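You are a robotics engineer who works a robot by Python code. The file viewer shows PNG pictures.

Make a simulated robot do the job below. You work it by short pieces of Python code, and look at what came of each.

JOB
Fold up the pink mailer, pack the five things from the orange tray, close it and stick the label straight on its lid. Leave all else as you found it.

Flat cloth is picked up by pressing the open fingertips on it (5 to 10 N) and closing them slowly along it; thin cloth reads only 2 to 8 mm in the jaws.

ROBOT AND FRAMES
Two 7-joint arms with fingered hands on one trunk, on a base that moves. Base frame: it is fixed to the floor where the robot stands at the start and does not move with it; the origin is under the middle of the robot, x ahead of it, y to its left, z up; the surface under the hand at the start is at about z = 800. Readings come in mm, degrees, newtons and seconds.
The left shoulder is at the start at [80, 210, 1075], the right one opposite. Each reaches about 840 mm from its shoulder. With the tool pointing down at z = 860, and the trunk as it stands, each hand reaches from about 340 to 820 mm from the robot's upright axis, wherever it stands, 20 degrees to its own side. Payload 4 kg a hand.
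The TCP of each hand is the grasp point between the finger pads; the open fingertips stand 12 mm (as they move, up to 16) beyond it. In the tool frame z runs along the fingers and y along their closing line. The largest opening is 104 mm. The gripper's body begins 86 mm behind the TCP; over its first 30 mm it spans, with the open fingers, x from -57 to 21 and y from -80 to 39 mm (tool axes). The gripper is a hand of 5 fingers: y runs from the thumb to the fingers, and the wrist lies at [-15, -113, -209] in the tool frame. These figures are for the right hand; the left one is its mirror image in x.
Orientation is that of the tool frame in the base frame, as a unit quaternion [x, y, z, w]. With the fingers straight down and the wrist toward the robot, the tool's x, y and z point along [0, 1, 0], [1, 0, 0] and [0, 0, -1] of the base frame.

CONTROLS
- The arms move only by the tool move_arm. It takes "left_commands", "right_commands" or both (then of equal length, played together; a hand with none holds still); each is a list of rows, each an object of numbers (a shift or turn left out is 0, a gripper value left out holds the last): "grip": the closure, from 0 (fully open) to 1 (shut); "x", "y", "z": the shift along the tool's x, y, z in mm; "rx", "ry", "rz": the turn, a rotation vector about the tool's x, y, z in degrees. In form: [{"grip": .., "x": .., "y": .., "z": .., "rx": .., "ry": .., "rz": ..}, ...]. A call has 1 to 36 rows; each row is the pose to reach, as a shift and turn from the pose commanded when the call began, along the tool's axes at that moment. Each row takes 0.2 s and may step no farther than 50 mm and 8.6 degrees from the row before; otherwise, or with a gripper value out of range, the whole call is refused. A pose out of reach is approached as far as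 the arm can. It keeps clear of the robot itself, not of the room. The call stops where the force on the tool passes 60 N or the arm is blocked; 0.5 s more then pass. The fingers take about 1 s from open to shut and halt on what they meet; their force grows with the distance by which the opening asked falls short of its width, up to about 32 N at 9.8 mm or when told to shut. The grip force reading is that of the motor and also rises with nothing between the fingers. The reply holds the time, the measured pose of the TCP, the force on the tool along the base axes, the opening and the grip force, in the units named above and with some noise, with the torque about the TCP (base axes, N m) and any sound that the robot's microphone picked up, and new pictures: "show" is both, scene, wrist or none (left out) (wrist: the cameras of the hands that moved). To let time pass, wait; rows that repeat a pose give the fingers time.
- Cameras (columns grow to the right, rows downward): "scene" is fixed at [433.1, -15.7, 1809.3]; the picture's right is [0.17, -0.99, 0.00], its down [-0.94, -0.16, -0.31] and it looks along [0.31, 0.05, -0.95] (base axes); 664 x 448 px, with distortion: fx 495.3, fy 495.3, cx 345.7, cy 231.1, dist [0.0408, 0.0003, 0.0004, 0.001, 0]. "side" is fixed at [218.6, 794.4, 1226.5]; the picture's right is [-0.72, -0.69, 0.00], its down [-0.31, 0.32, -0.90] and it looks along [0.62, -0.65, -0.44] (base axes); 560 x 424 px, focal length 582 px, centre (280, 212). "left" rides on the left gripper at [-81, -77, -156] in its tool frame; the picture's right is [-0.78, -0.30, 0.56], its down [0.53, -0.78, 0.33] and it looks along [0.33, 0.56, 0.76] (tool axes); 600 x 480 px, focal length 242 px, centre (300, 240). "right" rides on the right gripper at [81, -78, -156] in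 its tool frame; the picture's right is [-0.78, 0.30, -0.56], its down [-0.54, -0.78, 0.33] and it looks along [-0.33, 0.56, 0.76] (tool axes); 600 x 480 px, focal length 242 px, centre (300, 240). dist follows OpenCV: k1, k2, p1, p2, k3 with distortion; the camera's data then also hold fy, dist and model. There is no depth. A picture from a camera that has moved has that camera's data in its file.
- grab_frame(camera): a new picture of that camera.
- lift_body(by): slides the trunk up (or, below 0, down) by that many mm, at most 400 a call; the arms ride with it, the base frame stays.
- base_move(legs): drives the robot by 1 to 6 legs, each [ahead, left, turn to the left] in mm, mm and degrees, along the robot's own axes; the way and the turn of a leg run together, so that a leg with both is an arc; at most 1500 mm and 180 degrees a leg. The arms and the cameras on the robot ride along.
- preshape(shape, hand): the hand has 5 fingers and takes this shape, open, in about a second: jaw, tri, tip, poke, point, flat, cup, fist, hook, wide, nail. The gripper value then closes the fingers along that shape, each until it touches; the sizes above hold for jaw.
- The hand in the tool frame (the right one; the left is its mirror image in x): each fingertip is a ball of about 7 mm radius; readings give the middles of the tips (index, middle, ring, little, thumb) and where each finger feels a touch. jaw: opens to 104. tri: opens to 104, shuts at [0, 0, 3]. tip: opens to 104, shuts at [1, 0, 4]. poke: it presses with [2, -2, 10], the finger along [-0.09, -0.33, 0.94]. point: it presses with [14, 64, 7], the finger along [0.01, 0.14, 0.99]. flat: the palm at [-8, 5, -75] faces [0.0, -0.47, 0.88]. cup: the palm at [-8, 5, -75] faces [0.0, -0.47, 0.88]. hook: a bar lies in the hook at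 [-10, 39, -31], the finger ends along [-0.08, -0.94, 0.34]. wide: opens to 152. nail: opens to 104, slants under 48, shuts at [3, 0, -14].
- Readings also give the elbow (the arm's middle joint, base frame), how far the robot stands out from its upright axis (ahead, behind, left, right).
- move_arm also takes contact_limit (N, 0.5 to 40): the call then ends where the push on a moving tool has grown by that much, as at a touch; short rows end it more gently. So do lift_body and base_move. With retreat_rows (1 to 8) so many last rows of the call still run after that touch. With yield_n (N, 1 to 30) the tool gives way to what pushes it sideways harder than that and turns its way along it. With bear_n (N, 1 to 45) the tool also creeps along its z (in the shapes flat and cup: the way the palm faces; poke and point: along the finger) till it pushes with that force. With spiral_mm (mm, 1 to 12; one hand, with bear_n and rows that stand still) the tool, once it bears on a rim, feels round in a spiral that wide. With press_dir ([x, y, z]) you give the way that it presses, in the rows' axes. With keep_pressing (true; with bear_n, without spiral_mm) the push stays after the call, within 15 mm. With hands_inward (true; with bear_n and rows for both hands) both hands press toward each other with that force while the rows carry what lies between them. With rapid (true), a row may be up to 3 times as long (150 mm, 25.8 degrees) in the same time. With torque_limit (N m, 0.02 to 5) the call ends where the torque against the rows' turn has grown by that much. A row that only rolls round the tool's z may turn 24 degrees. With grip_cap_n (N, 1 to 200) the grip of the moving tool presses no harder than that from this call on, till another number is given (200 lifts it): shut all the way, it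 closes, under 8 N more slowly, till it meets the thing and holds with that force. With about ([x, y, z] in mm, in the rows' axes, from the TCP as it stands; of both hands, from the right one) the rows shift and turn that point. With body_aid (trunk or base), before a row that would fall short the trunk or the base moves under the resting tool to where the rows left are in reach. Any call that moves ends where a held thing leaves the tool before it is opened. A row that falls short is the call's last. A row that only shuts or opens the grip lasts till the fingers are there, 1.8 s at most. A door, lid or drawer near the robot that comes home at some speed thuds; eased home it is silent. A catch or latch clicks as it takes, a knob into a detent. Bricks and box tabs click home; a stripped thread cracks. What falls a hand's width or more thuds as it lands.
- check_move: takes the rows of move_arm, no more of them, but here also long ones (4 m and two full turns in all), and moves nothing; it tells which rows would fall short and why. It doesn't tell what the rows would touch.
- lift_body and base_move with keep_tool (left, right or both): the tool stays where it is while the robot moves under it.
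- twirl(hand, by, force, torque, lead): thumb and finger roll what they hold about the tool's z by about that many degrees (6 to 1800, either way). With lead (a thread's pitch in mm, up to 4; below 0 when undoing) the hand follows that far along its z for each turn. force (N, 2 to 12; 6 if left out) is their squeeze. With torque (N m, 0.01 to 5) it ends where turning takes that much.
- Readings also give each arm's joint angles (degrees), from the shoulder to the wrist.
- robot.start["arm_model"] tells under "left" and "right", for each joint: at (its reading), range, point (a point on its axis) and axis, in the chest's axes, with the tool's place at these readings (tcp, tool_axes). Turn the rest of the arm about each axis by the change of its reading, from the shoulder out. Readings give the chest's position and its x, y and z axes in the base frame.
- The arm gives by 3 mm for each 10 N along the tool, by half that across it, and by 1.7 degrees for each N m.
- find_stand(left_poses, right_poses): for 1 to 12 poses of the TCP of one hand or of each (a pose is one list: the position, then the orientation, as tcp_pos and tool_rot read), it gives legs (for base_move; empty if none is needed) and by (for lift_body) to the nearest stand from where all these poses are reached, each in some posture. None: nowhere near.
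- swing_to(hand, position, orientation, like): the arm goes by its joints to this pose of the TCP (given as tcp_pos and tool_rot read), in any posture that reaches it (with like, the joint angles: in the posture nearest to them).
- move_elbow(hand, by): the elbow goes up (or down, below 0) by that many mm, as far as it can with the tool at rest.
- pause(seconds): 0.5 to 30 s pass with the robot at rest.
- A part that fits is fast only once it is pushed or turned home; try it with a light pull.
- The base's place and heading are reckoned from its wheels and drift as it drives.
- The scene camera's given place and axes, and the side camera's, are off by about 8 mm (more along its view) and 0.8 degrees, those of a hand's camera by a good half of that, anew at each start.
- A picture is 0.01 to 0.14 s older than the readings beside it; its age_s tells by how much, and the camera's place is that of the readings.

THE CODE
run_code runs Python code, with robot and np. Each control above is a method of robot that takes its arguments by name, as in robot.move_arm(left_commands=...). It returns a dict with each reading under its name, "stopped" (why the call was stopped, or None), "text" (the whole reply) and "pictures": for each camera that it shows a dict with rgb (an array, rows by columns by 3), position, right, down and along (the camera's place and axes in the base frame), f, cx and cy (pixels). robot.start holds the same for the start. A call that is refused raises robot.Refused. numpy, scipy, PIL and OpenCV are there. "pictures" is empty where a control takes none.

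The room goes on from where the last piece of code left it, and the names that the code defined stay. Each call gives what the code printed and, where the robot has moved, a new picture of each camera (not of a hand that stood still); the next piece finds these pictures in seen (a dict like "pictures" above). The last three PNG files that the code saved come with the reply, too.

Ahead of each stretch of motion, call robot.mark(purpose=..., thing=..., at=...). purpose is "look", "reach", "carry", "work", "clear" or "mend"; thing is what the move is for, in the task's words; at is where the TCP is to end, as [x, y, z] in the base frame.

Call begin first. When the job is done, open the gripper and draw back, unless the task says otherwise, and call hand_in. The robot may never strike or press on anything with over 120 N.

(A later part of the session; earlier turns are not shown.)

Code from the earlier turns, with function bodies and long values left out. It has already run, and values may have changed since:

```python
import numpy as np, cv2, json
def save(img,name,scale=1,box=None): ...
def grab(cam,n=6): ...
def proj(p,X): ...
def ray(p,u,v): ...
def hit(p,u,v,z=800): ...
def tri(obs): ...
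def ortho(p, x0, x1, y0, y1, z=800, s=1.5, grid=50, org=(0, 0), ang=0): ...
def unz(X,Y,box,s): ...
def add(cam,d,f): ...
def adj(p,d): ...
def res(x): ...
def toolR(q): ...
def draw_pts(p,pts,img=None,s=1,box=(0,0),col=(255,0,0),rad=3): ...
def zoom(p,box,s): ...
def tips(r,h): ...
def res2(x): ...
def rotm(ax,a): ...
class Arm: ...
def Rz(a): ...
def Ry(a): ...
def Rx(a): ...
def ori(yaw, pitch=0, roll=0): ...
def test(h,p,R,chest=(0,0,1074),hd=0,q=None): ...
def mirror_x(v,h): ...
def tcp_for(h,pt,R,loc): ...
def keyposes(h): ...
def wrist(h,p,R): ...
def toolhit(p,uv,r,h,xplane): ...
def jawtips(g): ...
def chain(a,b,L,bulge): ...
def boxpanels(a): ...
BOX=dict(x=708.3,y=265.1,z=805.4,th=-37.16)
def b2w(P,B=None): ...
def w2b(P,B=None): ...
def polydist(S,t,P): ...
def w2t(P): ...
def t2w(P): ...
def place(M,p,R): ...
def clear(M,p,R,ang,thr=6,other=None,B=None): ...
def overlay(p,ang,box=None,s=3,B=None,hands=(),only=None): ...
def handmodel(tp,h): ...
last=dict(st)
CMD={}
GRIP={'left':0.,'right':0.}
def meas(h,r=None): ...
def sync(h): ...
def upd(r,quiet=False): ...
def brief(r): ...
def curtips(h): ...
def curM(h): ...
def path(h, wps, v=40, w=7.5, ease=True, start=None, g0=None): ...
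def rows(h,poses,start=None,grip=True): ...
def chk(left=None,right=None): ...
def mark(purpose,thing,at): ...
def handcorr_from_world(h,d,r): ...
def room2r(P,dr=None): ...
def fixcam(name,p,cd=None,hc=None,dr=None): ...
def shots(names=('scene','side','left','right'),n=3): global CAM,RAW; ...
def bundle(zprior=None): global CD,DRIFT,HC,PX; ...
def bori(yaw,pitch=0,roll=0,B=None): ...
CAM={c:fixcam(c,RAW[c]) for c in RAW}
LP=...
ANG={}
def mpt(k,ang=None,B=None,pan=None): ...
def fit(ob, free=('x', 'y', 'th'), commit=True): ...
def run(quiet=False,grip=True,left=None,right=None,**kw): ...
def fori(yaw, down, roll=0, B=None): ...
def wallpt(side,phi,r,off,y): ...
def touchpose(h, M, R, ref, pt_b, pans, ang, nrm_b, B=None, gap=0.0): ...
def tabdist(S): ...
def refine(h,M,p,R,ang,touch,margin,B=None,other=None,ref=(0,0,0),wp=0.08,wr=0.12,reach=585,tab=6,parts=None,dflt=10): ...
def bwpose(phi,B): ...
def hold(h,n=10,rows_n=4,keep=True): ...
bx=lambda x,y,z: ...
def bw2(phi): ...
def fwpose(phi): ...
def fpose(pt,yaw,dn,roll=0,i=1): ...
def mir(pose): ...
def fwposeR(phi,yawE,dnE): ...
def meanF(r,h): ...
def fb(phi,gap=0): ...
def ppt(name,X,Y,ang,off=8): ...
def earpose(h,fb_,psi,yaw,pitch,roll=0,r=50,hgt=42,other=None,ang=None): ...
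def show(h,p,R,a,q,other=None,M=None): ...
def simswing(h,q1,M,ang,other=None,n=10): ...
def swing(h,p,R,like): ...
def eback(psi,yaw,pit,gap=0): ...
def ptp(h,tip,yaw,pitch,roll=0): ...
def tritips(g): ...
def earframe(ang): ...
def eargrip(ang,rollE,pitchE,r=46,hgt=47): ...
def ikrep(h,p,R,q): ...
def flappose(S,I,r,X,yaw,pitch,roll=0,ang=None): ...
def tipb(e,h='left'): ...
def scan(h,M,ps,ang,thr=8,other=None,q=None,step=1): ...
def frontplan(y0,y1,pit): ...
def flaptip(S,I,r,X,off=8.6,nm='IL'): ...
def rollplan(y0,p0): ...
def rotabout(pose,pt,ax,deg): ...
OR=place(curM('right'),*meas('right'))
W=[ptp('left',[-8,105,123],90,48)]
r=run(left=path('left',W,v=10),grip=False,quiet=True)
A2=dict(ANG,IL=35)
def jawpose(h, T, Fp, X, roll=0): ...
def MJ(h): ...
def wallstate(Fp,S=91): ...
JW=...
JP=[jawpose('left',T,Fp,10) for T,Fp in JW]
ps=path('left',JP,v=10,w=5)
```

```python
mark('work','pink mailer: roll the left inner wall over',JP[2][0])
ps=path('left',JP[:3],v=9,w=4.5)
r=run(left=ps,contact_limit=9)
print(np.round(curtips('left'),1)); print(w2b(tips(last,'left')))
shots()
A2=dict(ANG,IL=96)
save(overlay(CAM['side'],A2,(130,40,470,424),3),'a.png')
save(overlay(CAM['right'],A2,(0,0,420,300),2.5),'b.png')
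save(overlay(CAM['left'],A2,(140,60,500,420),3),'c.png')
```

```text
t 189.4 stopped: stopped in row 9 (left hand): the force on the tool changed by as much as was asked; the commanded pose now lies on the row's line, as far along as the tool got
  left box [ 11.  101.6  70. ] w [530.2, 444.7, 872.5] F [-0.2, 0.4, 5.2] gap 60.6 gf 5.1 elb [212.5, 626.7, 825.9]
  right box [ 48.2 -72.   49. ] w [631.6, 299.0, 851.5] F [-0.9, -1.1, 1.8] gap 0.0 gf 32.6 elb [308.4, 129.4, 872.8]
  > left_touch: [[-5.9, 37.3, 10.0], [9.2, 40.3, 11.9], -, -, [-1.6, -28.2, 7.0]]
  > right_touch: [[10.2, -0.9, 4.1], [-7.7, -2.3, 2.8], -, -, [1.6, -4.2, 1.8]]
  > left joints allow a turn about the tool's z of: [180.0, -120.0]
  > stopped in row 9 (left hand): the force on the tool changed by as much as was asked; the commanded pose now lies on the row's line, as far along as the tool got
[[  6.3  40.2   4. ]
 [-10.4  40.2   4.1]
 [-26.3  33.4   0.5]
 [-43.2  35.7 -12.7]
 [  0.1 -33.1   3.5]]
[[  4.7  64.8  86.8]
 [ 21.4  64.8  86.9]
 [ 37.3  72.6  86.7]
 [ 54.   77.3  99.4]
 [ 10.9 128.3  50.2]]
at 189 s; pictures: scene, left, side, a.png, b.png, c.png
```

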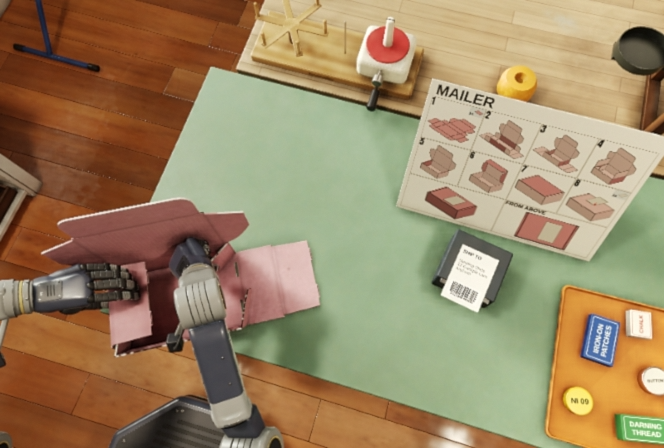

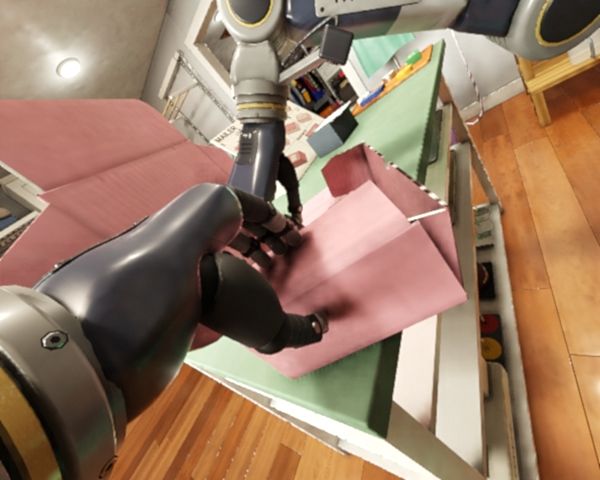

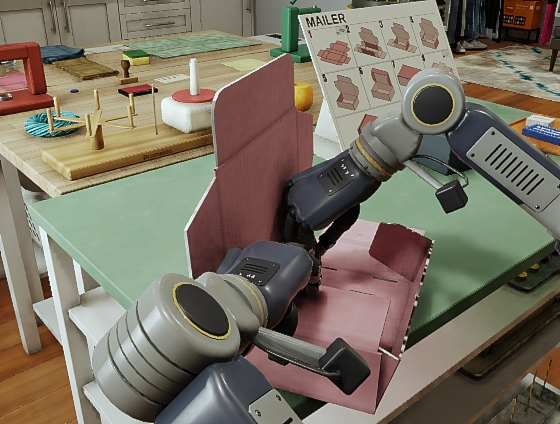

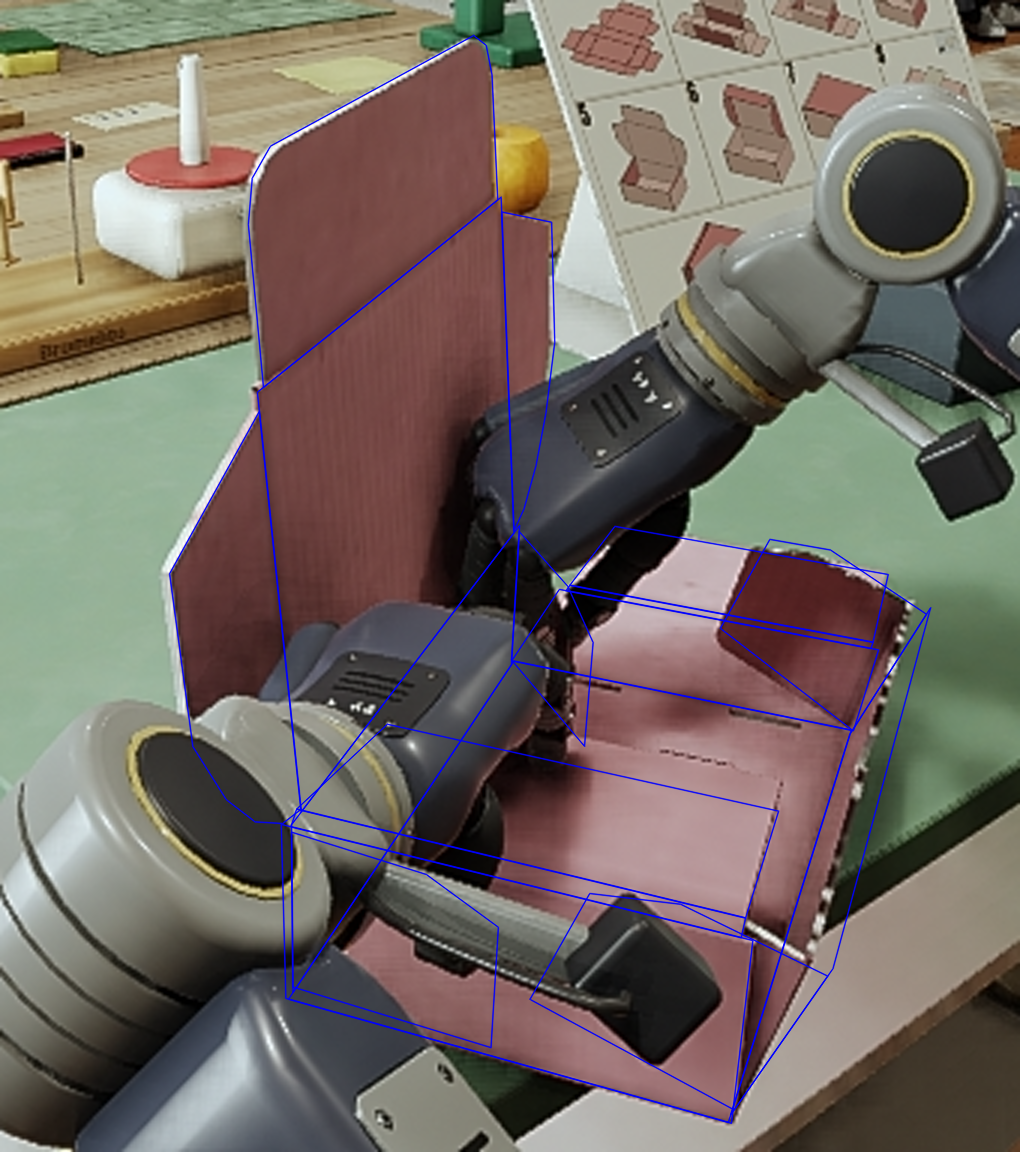

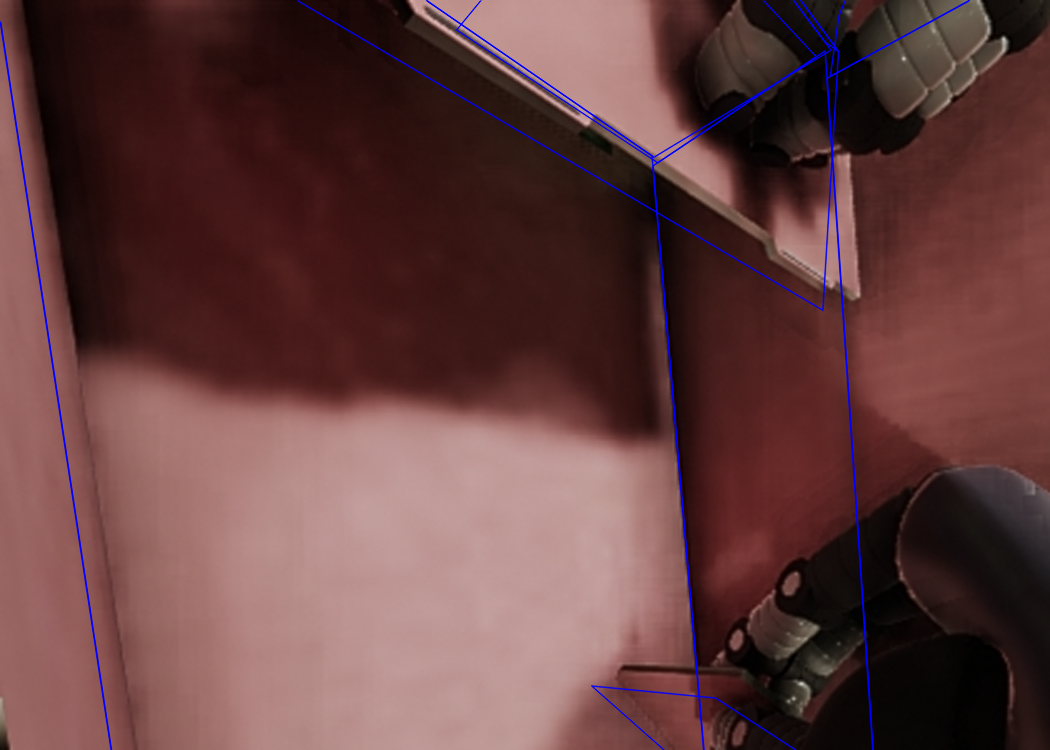

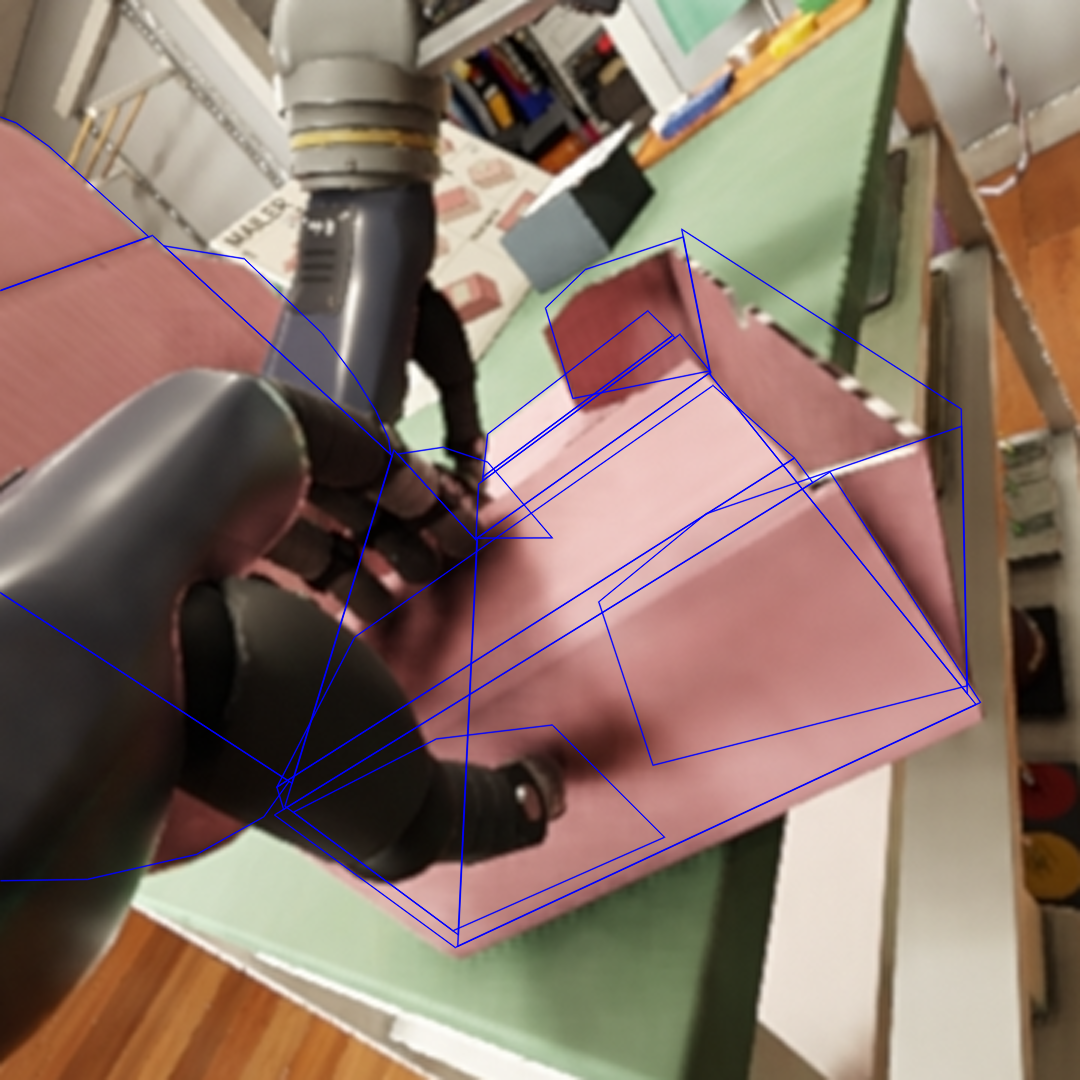

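```python
GRIP['left']=0.40
JW2=[((130.5,45),(62,72)),((130.5,39),(66,54)),((130.5,32),(78,35)),((130.5,27),(88,27))]
JP2=[jawpose('left',T,Fp,10) for T,Fp in JW2]
print([round(e[2],2) for e in JP2])
ps=path('left',JP2,v=8,w=4.5)
r=run(left=ps,contact_limit=13)
print(np.round(curtips('left'),1)); print(w2b(tips(last,'left'))); print(r['text'][:0])
shots()
A2=dict(ANG,IL=157,F=82)
save(overlay(CAM['side'],A2,(130,40,470,424),3),'a.png')
save(overlay(CAM['right'],A2,(0,0,420,300),2.5),'b.png')
save(overlay(CAM['left'],A2,(140,60,500,420),3),'c.png')
```

```text
[0.44, 0.51, 0.64, 0.74]
t 190.6 stopped: stopped in row 4 (left hand): the force on the tool changed by as much as was asked; the commanded pose now lies on the row's line, as far along as the tool got
  left box [ 10.5 102.   70.6] w [529.6, 444.9, 873.1] F [-1.1, 1.1, 2.1] gap 55.5 gf 5.7 elb [227.6, 636.3, 825.7]
  right box [ 48.5 -72.   49.2] w [631.9, 299.1, 851.7] F [0.1, -0.9, 2.8] gap 0.0 gf 31.5 elb [308.1, 129.6, 873.7]
  > left_touch: [[-6.7, 36.3, 9.8], [10.1, 37.1, 12.4], -, -, [0.7, -26.9, 6.1]]
  > right_touch: [[10.1, -0.2, 4.2], [-7.5, -2.4, 1.6], -, -, [0.8, -3.4, 2.5]]
  > left joints allow a turn about the tool's z of: [180.0, -110.0]
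  > stopped in row 4 (left hand): the force on the tool changed by as much as was asked; the commanded pose now lies on the row's line, as far along as the tool got
[[  5.6  35.4   4.9]
 [-10.9  39.2   4. ]
 [-26.3  33.4   0.5]
 [-42.   35.7 -12.2]
 [ -0.  -32.2   3.4]]
[[  5.1  68.   81.8]
 [ 21.6  65.1  84.4]
 [ 37.   72.   85.1]
 [ 52.5  75.7  97.6]
 [ 10.4 129.4  53.3]]
at 191 s; pictures: scene, left, side, a.png, b.png, c.png
```

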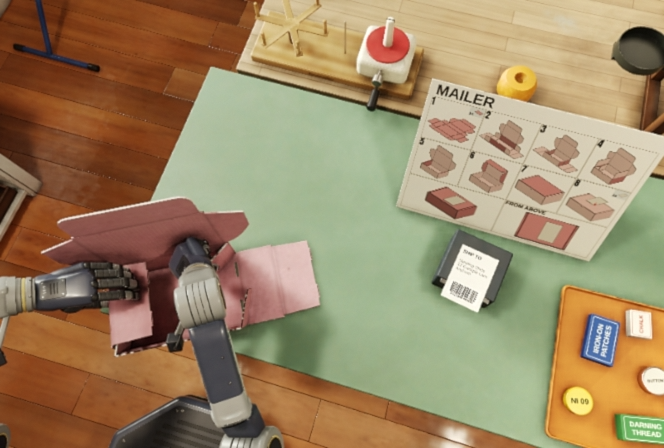

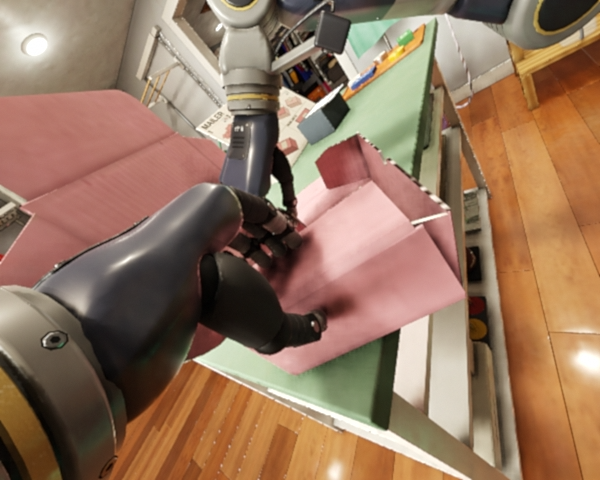

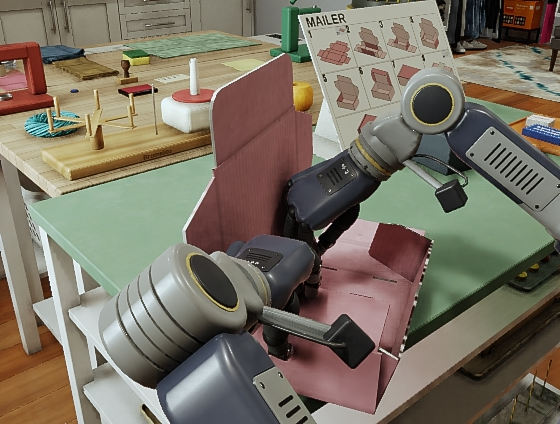

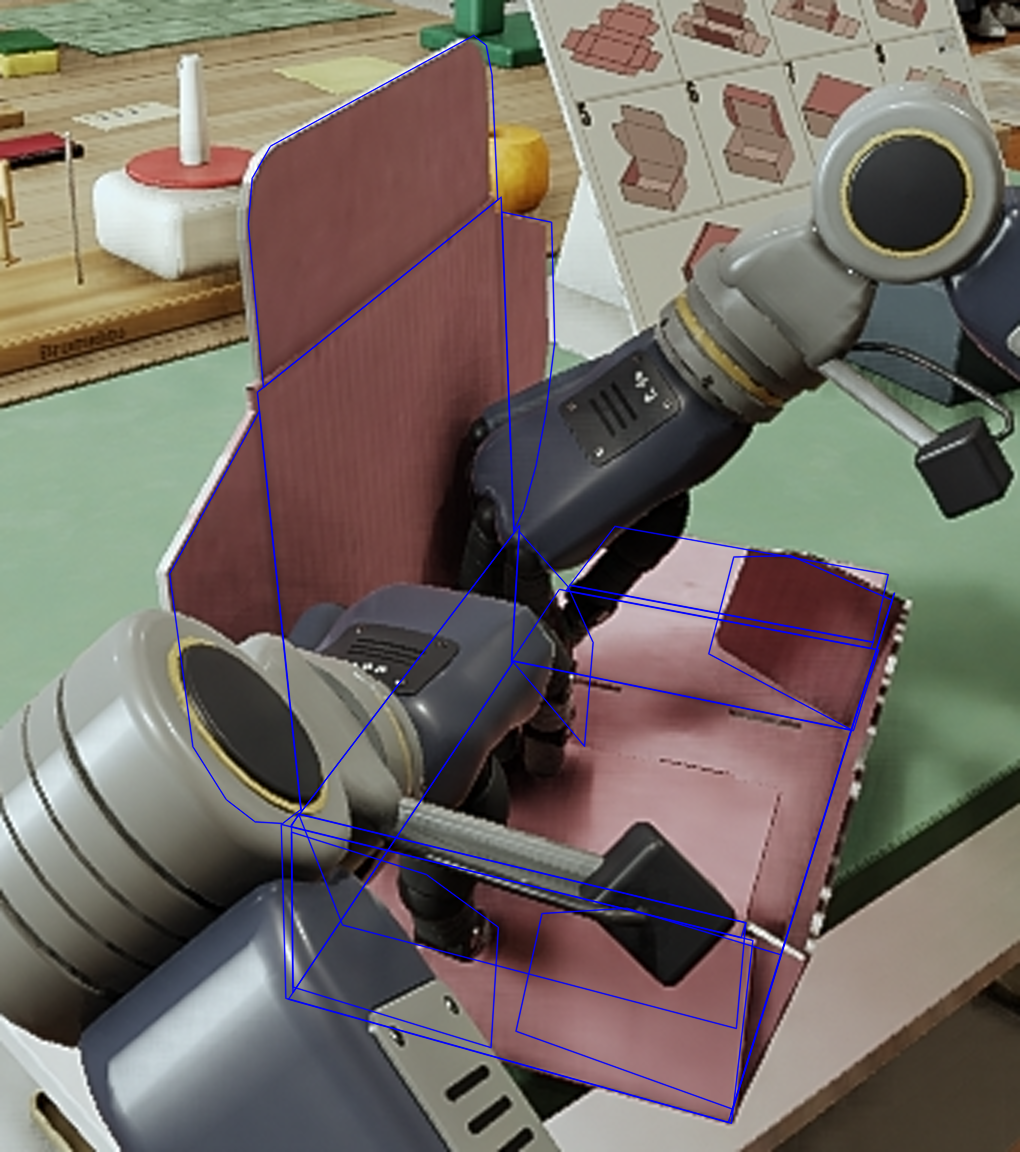

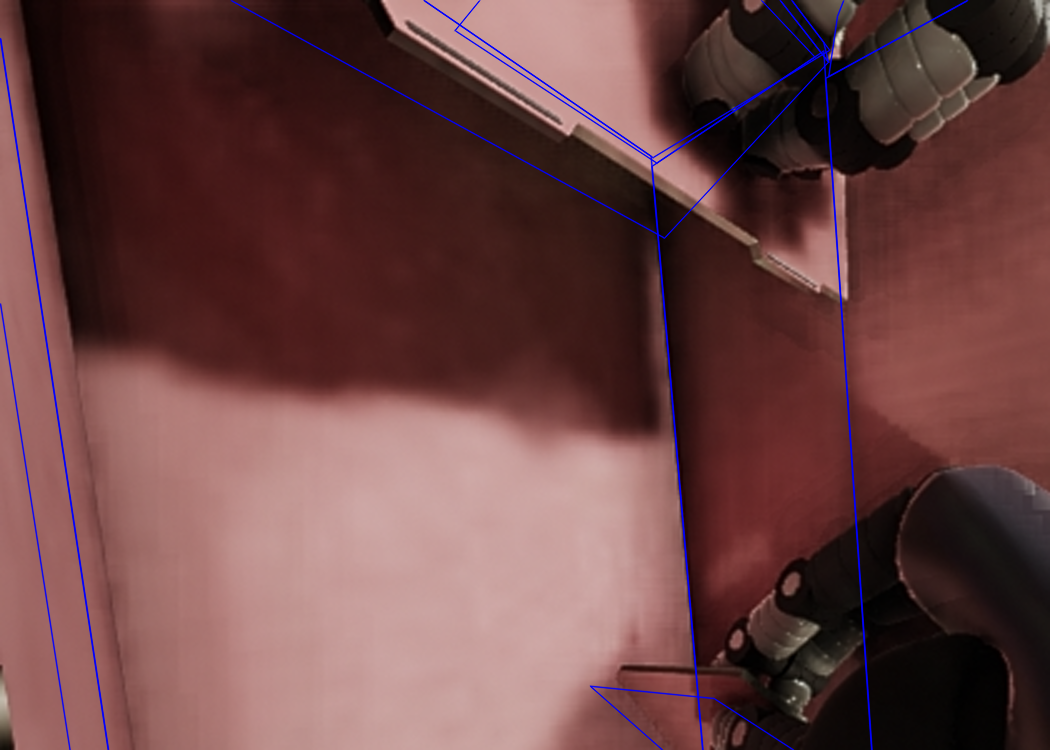

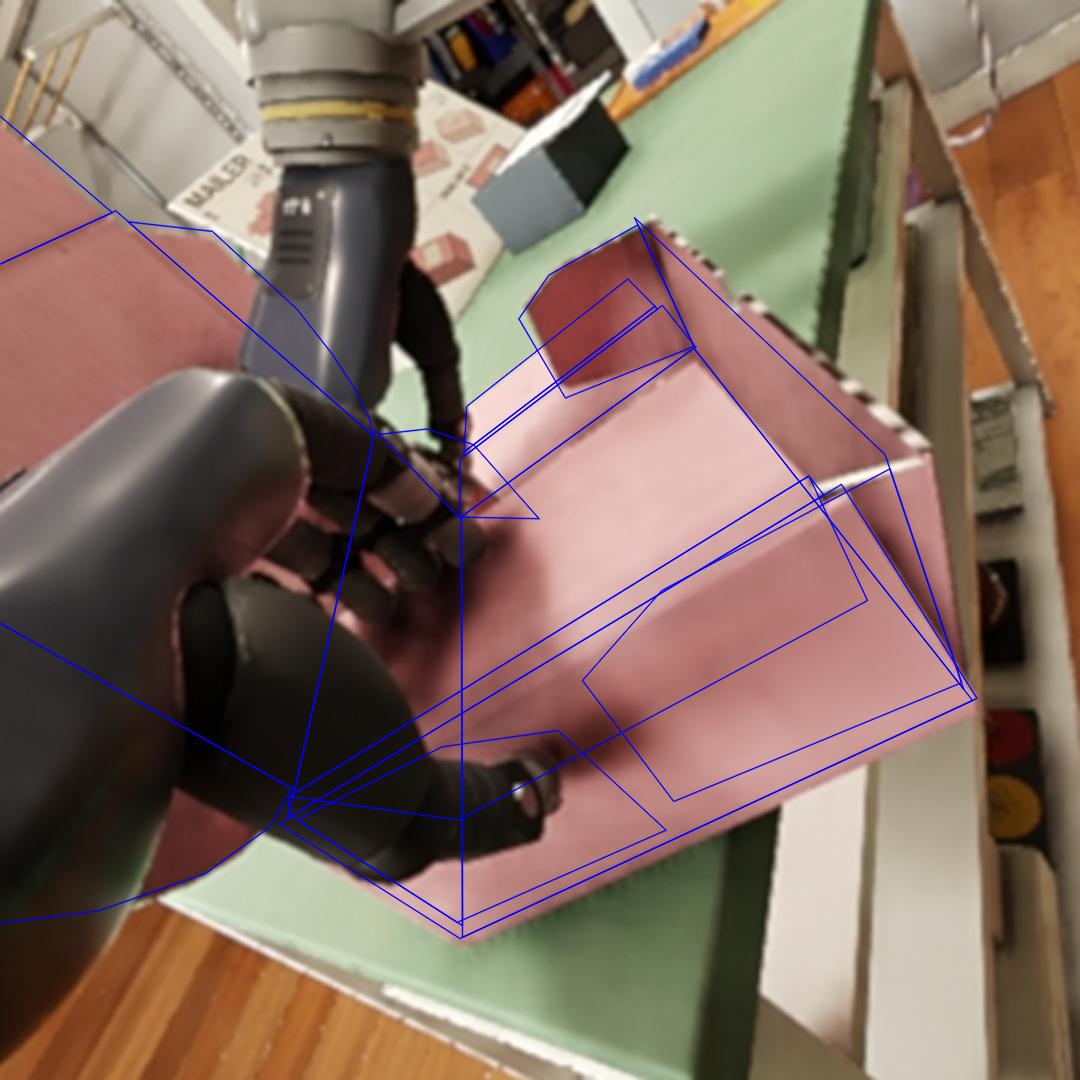

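```python
sync('right'); sync('left'); Yb=Rz(BOX['th'])@[0,1,0]
p1,R1=rotabout(CMD['right'],b2w([78,0,0]),Yb,5.5)
mark('mend','pink mailer: lean the back wall out, clear of the inner wall',p1)
C_prev={k:CAM[k] for k in CAM}
r=run(right=path('right',[(p1,R1)],v=3,w=2),grip=False)
print(last['right_ft_torque'],w2b(tips(last,'left')))
shots()
save(np.hstack([zoom(C_prev['right'],(260,0,400,150),5),zoom(CAM['right'],(260,0,400,150),5)]),'b.png')
save(overlay(CAM['side'],dict(ANG,IL=90,F=77),(130,40,470,424),3),'a.png')
save(overlay(CAM['right'],dict(ANG,IL=90,F=77),(0,0,420,400),2.5),'c.png')
```

```text
t 191.9 stopped: None
  left box [ 10.5 101.7  70.9] w [529.7, 444.6, 873.4] F [-0.1, 1.6, 4.9] gap 54.3 gf 2.0 elb [232.7, 636.6, 828.5]
  right box [ 52.2 -71.7  50.9] w [635.2, 300.8, 853.4] F [-1.3, -0.2, 1.7] gap 0.0 gf 31.8 elb [328.9, 131.2, 887.3]
  > left_touch: [[-8.1, 34.5, 10.9], [10.1, 37.1, 12.0], -, -, [-0.3, -26.4, 5.7]]
  > right_touch: [[10.9, 0.0, 3.7], [-8.0, -1.3, 1.9], -, -, [1.3, -3.7, 1.9]]
  > right joints allow a turn about the tool's z of: [120.0, -150.0]
[-0.02, -0.07, -0.06] [[  4.1  68.5  82.7]
 [ 21.6  66.5  82.6]
 [ 37.8  74.7  84.5]
 [ 52.1  77.4  96.4]
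 [ 11.1 129.9  54.6]]
at 192 s; pictures: scene, right, side, b.png, a.png, c.png
```

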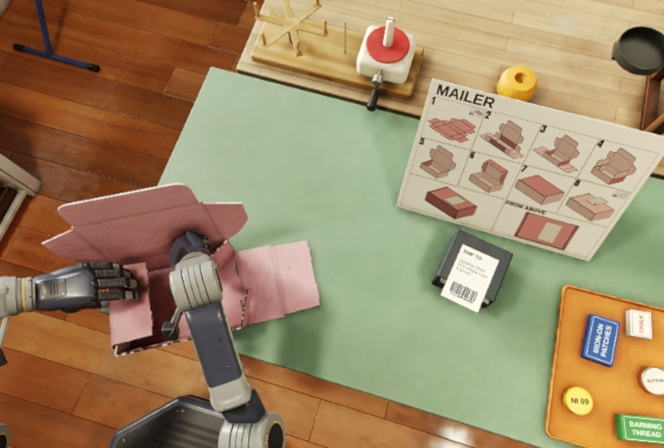

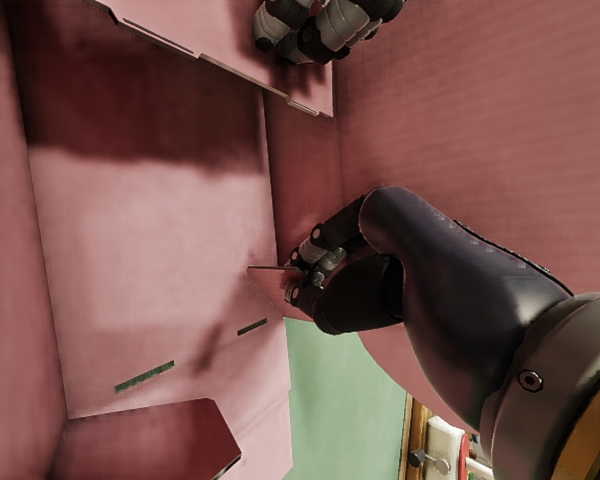

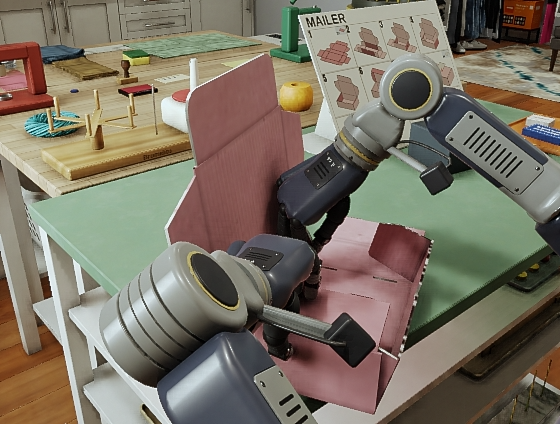

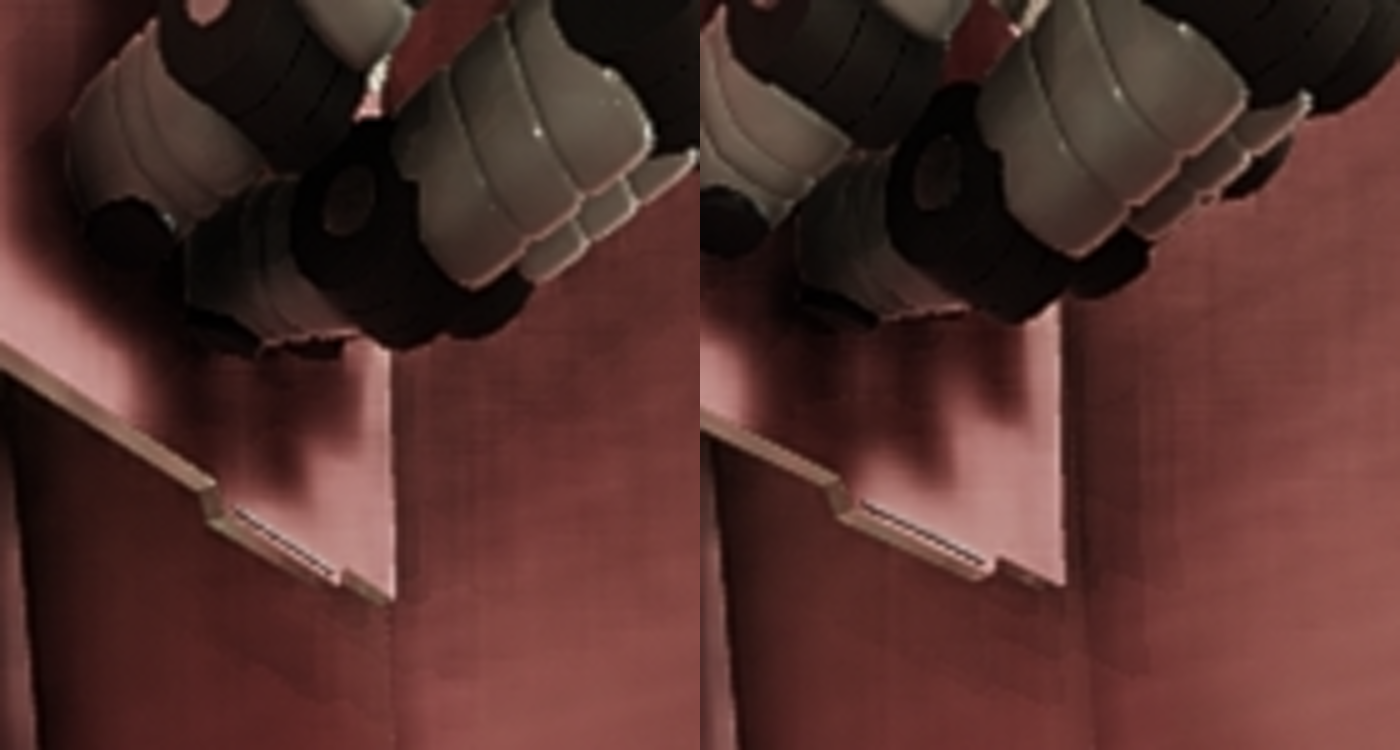

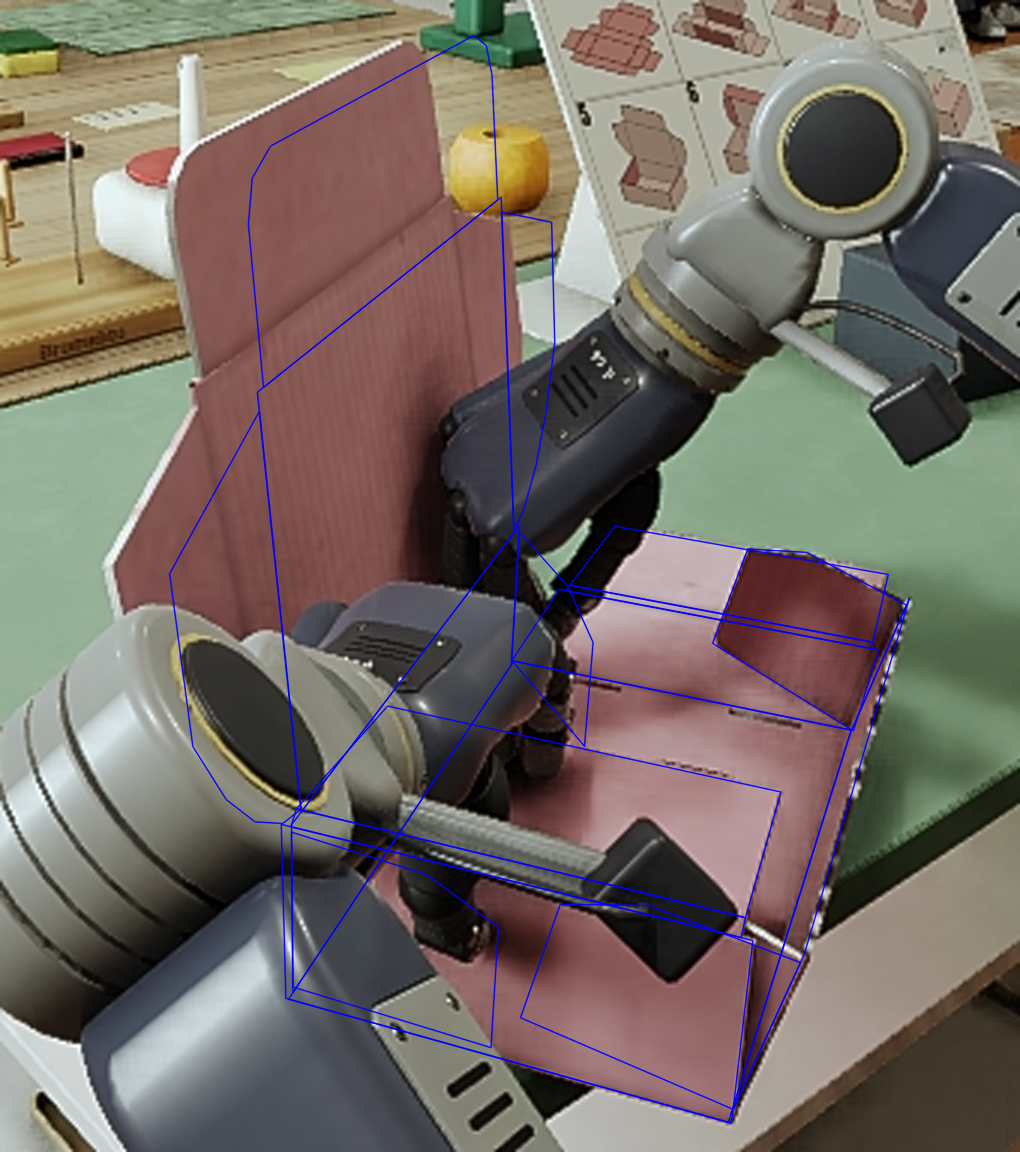

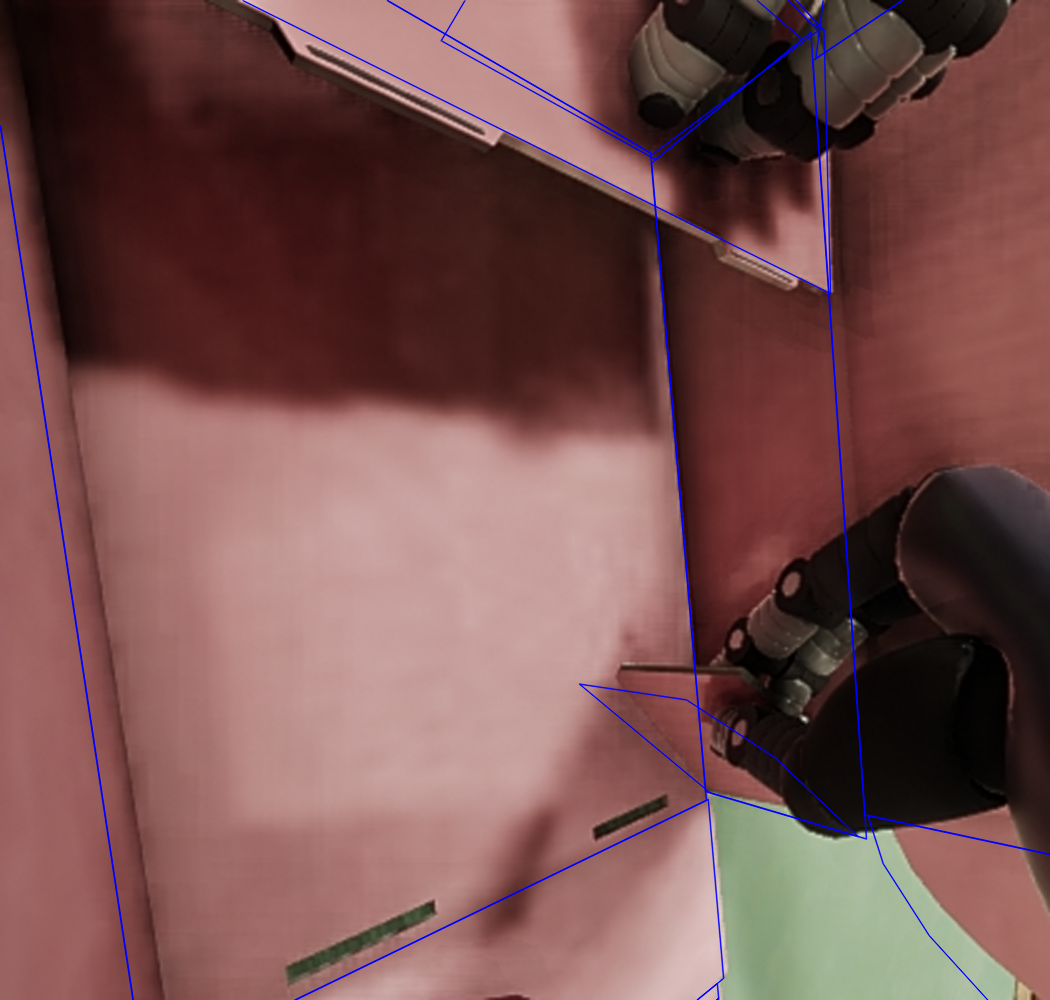

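```python
ANG.update(B=86,lid=-5,eBR=142,F=77,IL=90)
GRIP['left']=0.45; sync('left')
mark('work','pink mailer: roll the left inner wall down',JP2[-1][0])
JW2=[((130.5,48),(63,70)),((130.5,41),(66,54)),((130.5,32),(78,35)),((130.5,27),(88,27))]
JP2=[jawpose('left',T,Fp,10) for T,Fp in JW2]
ps=path('left',JP2,v=8,w=4.5)
r=run(left=ps,contact_limit=13)
print(np.round(curtips('left'),1)); print(w2b(tips(last,'left'))); print(last['left_ft_torque'])
shots()
A2=dict(ANG,IL=157,F=82)
save(overlay(CAM['side'],A2,(130,40,470,424),3),'a.png')
save(overlay(CAM['right'],None,(0,0,420,300),2.5),'b.png')
save(overlay(CAM['left'],A2,(140,60,500,420),3),'c.png')
```

```text
t 193.2 stopped: stopped in row 4 (left hand): the force on the tool changed by as much as was asked; the commanded pose now lies on the row's line, as far along as the tool got
  left box [11.6 95.9 71.3] w [533.0, 439.7, 873.8] F [-1.5, 3.0, 4.9] gap 53.6 gf 2.4 elb [249.2, 647.3, 830.6]
  right box [ 52.5 -71.9  51.5] w [635.5, 300.8, 854.0] F [-0.8, -1.1, 2.4] gap 0.0 gf 32.0 elb [332.1, 130.1, 887.9]
  > left_touch: [[-8.4, 34.1, 10.9], [8.1, 35.4, 11.8], -, -, [-0.2, -26.6, 5.2]]
  > right_touch: [[9.9, 0.1, 3.9], [-7.9, -2.0, 2.3], -, -, [1.0, -3.6, 2.6]]
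  > left joints allow a turn about the tool's z of: [180.0, -110.0]
  > stopped in row 4 (left hand): the force on the tool changed by as much as was asked; the commanded pose now lies on the row's line, as far along as the tool got
[[  5.5  34.3   3.9]
 [-10.9  35.1   4.7]
 [-26.3  32.8   0.1]
 [-43.1  33.8 -12. ]
 [ -0.7 -32.5   2.3]]
[[  6.   62.4  79.6]
 [ 22.4  61.3  79.4]
 [ 37.7  65.1  83.2]
 [ 54.3  68.4  95.1]
 [ 12.6 125.5  57.7]]
[-0.24, -0.13, 0.05]
at 193 s; pictures: scene, left, side, a.png, b.png, c.png
```

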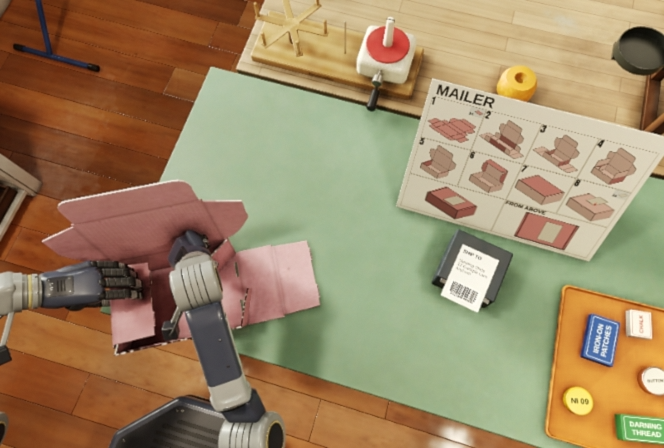

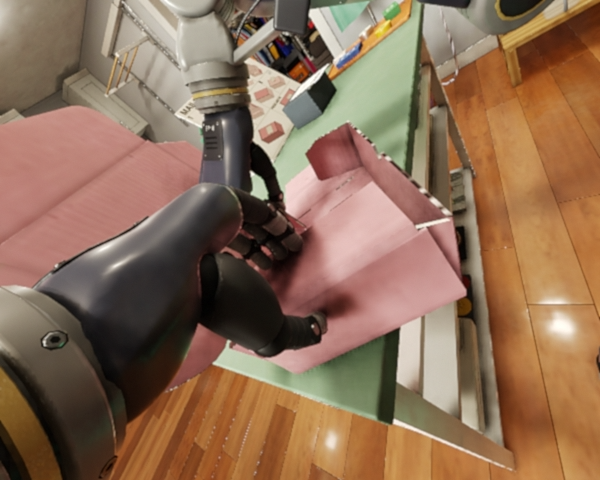

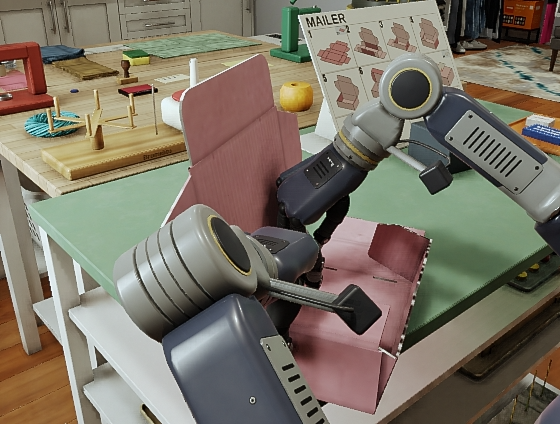

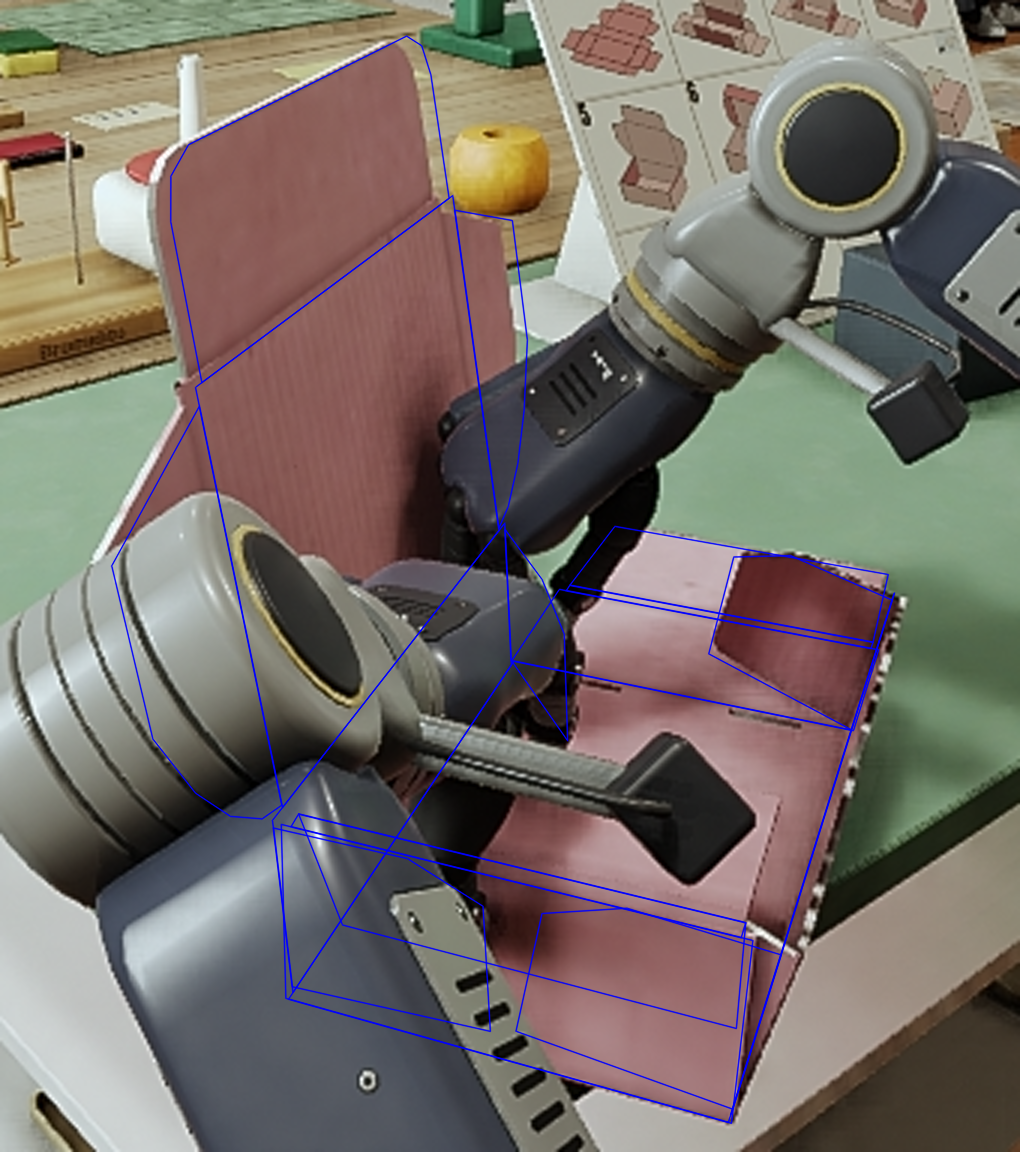

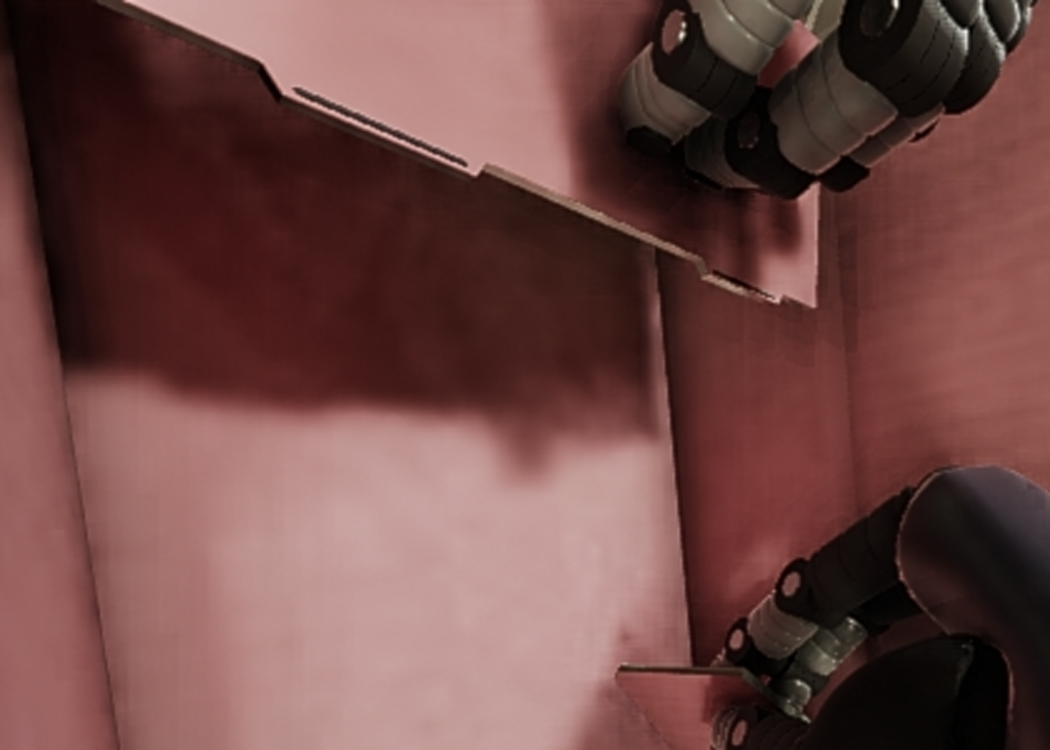

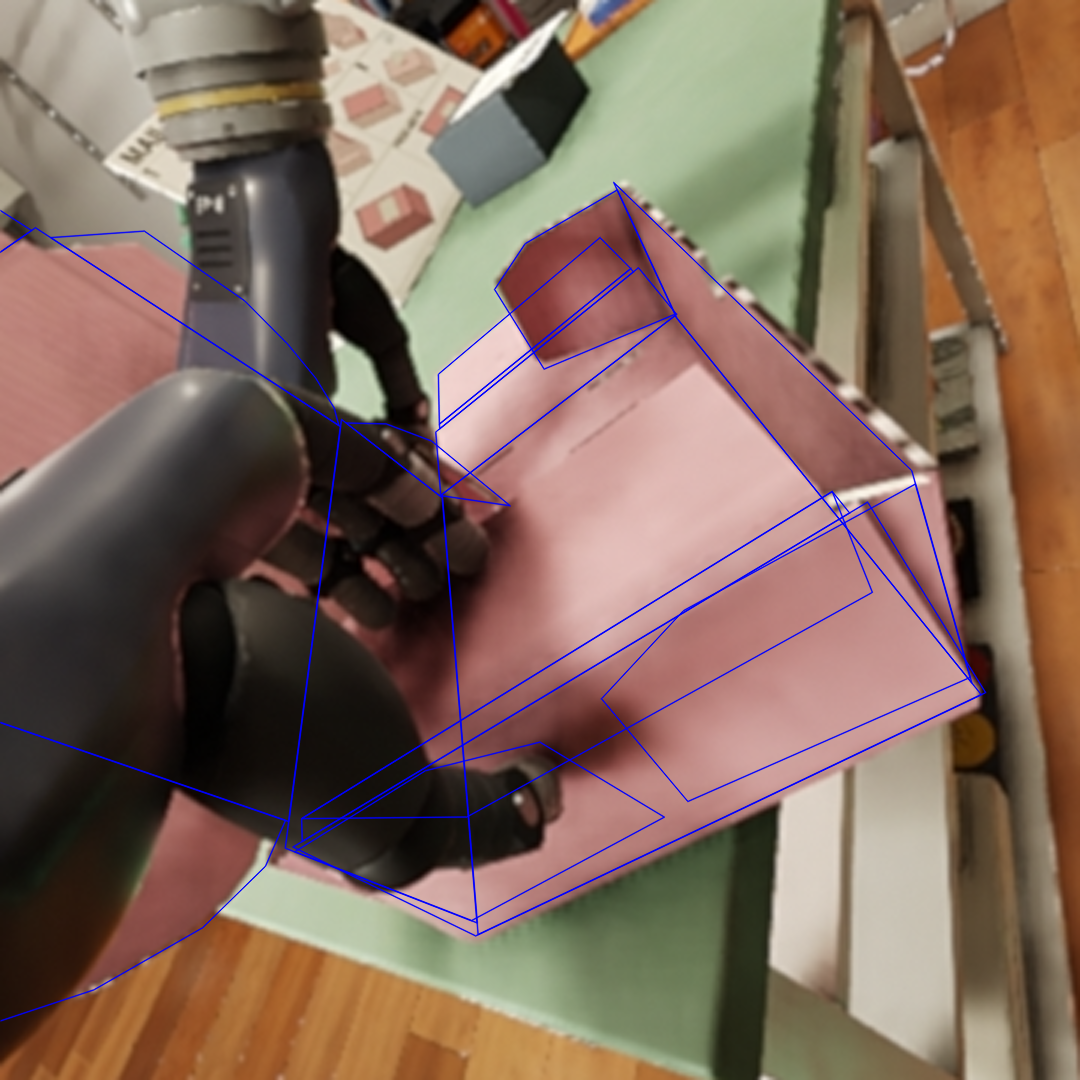

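```python
shots(n=6)
def gam(im,g=0.6): return (255*(im/255.)**g).astype(np.uint8)
save(zoom(CAM['left'],(370,175,480,275),10),'a.png')
save(gam(zoom(CAM['right'],(0,0,300,170),4),0.5),'b.png')
save(np.hstack([zoom(CAM['scene'],(95,250,175,365),8),cv2.resize(zoom(CAM['side'],(350,300,430,415),8),None,fx=1,fy=1)]),'c.png')
```

```text
at 193 s; pictures: a.png, b.png, c.png
```

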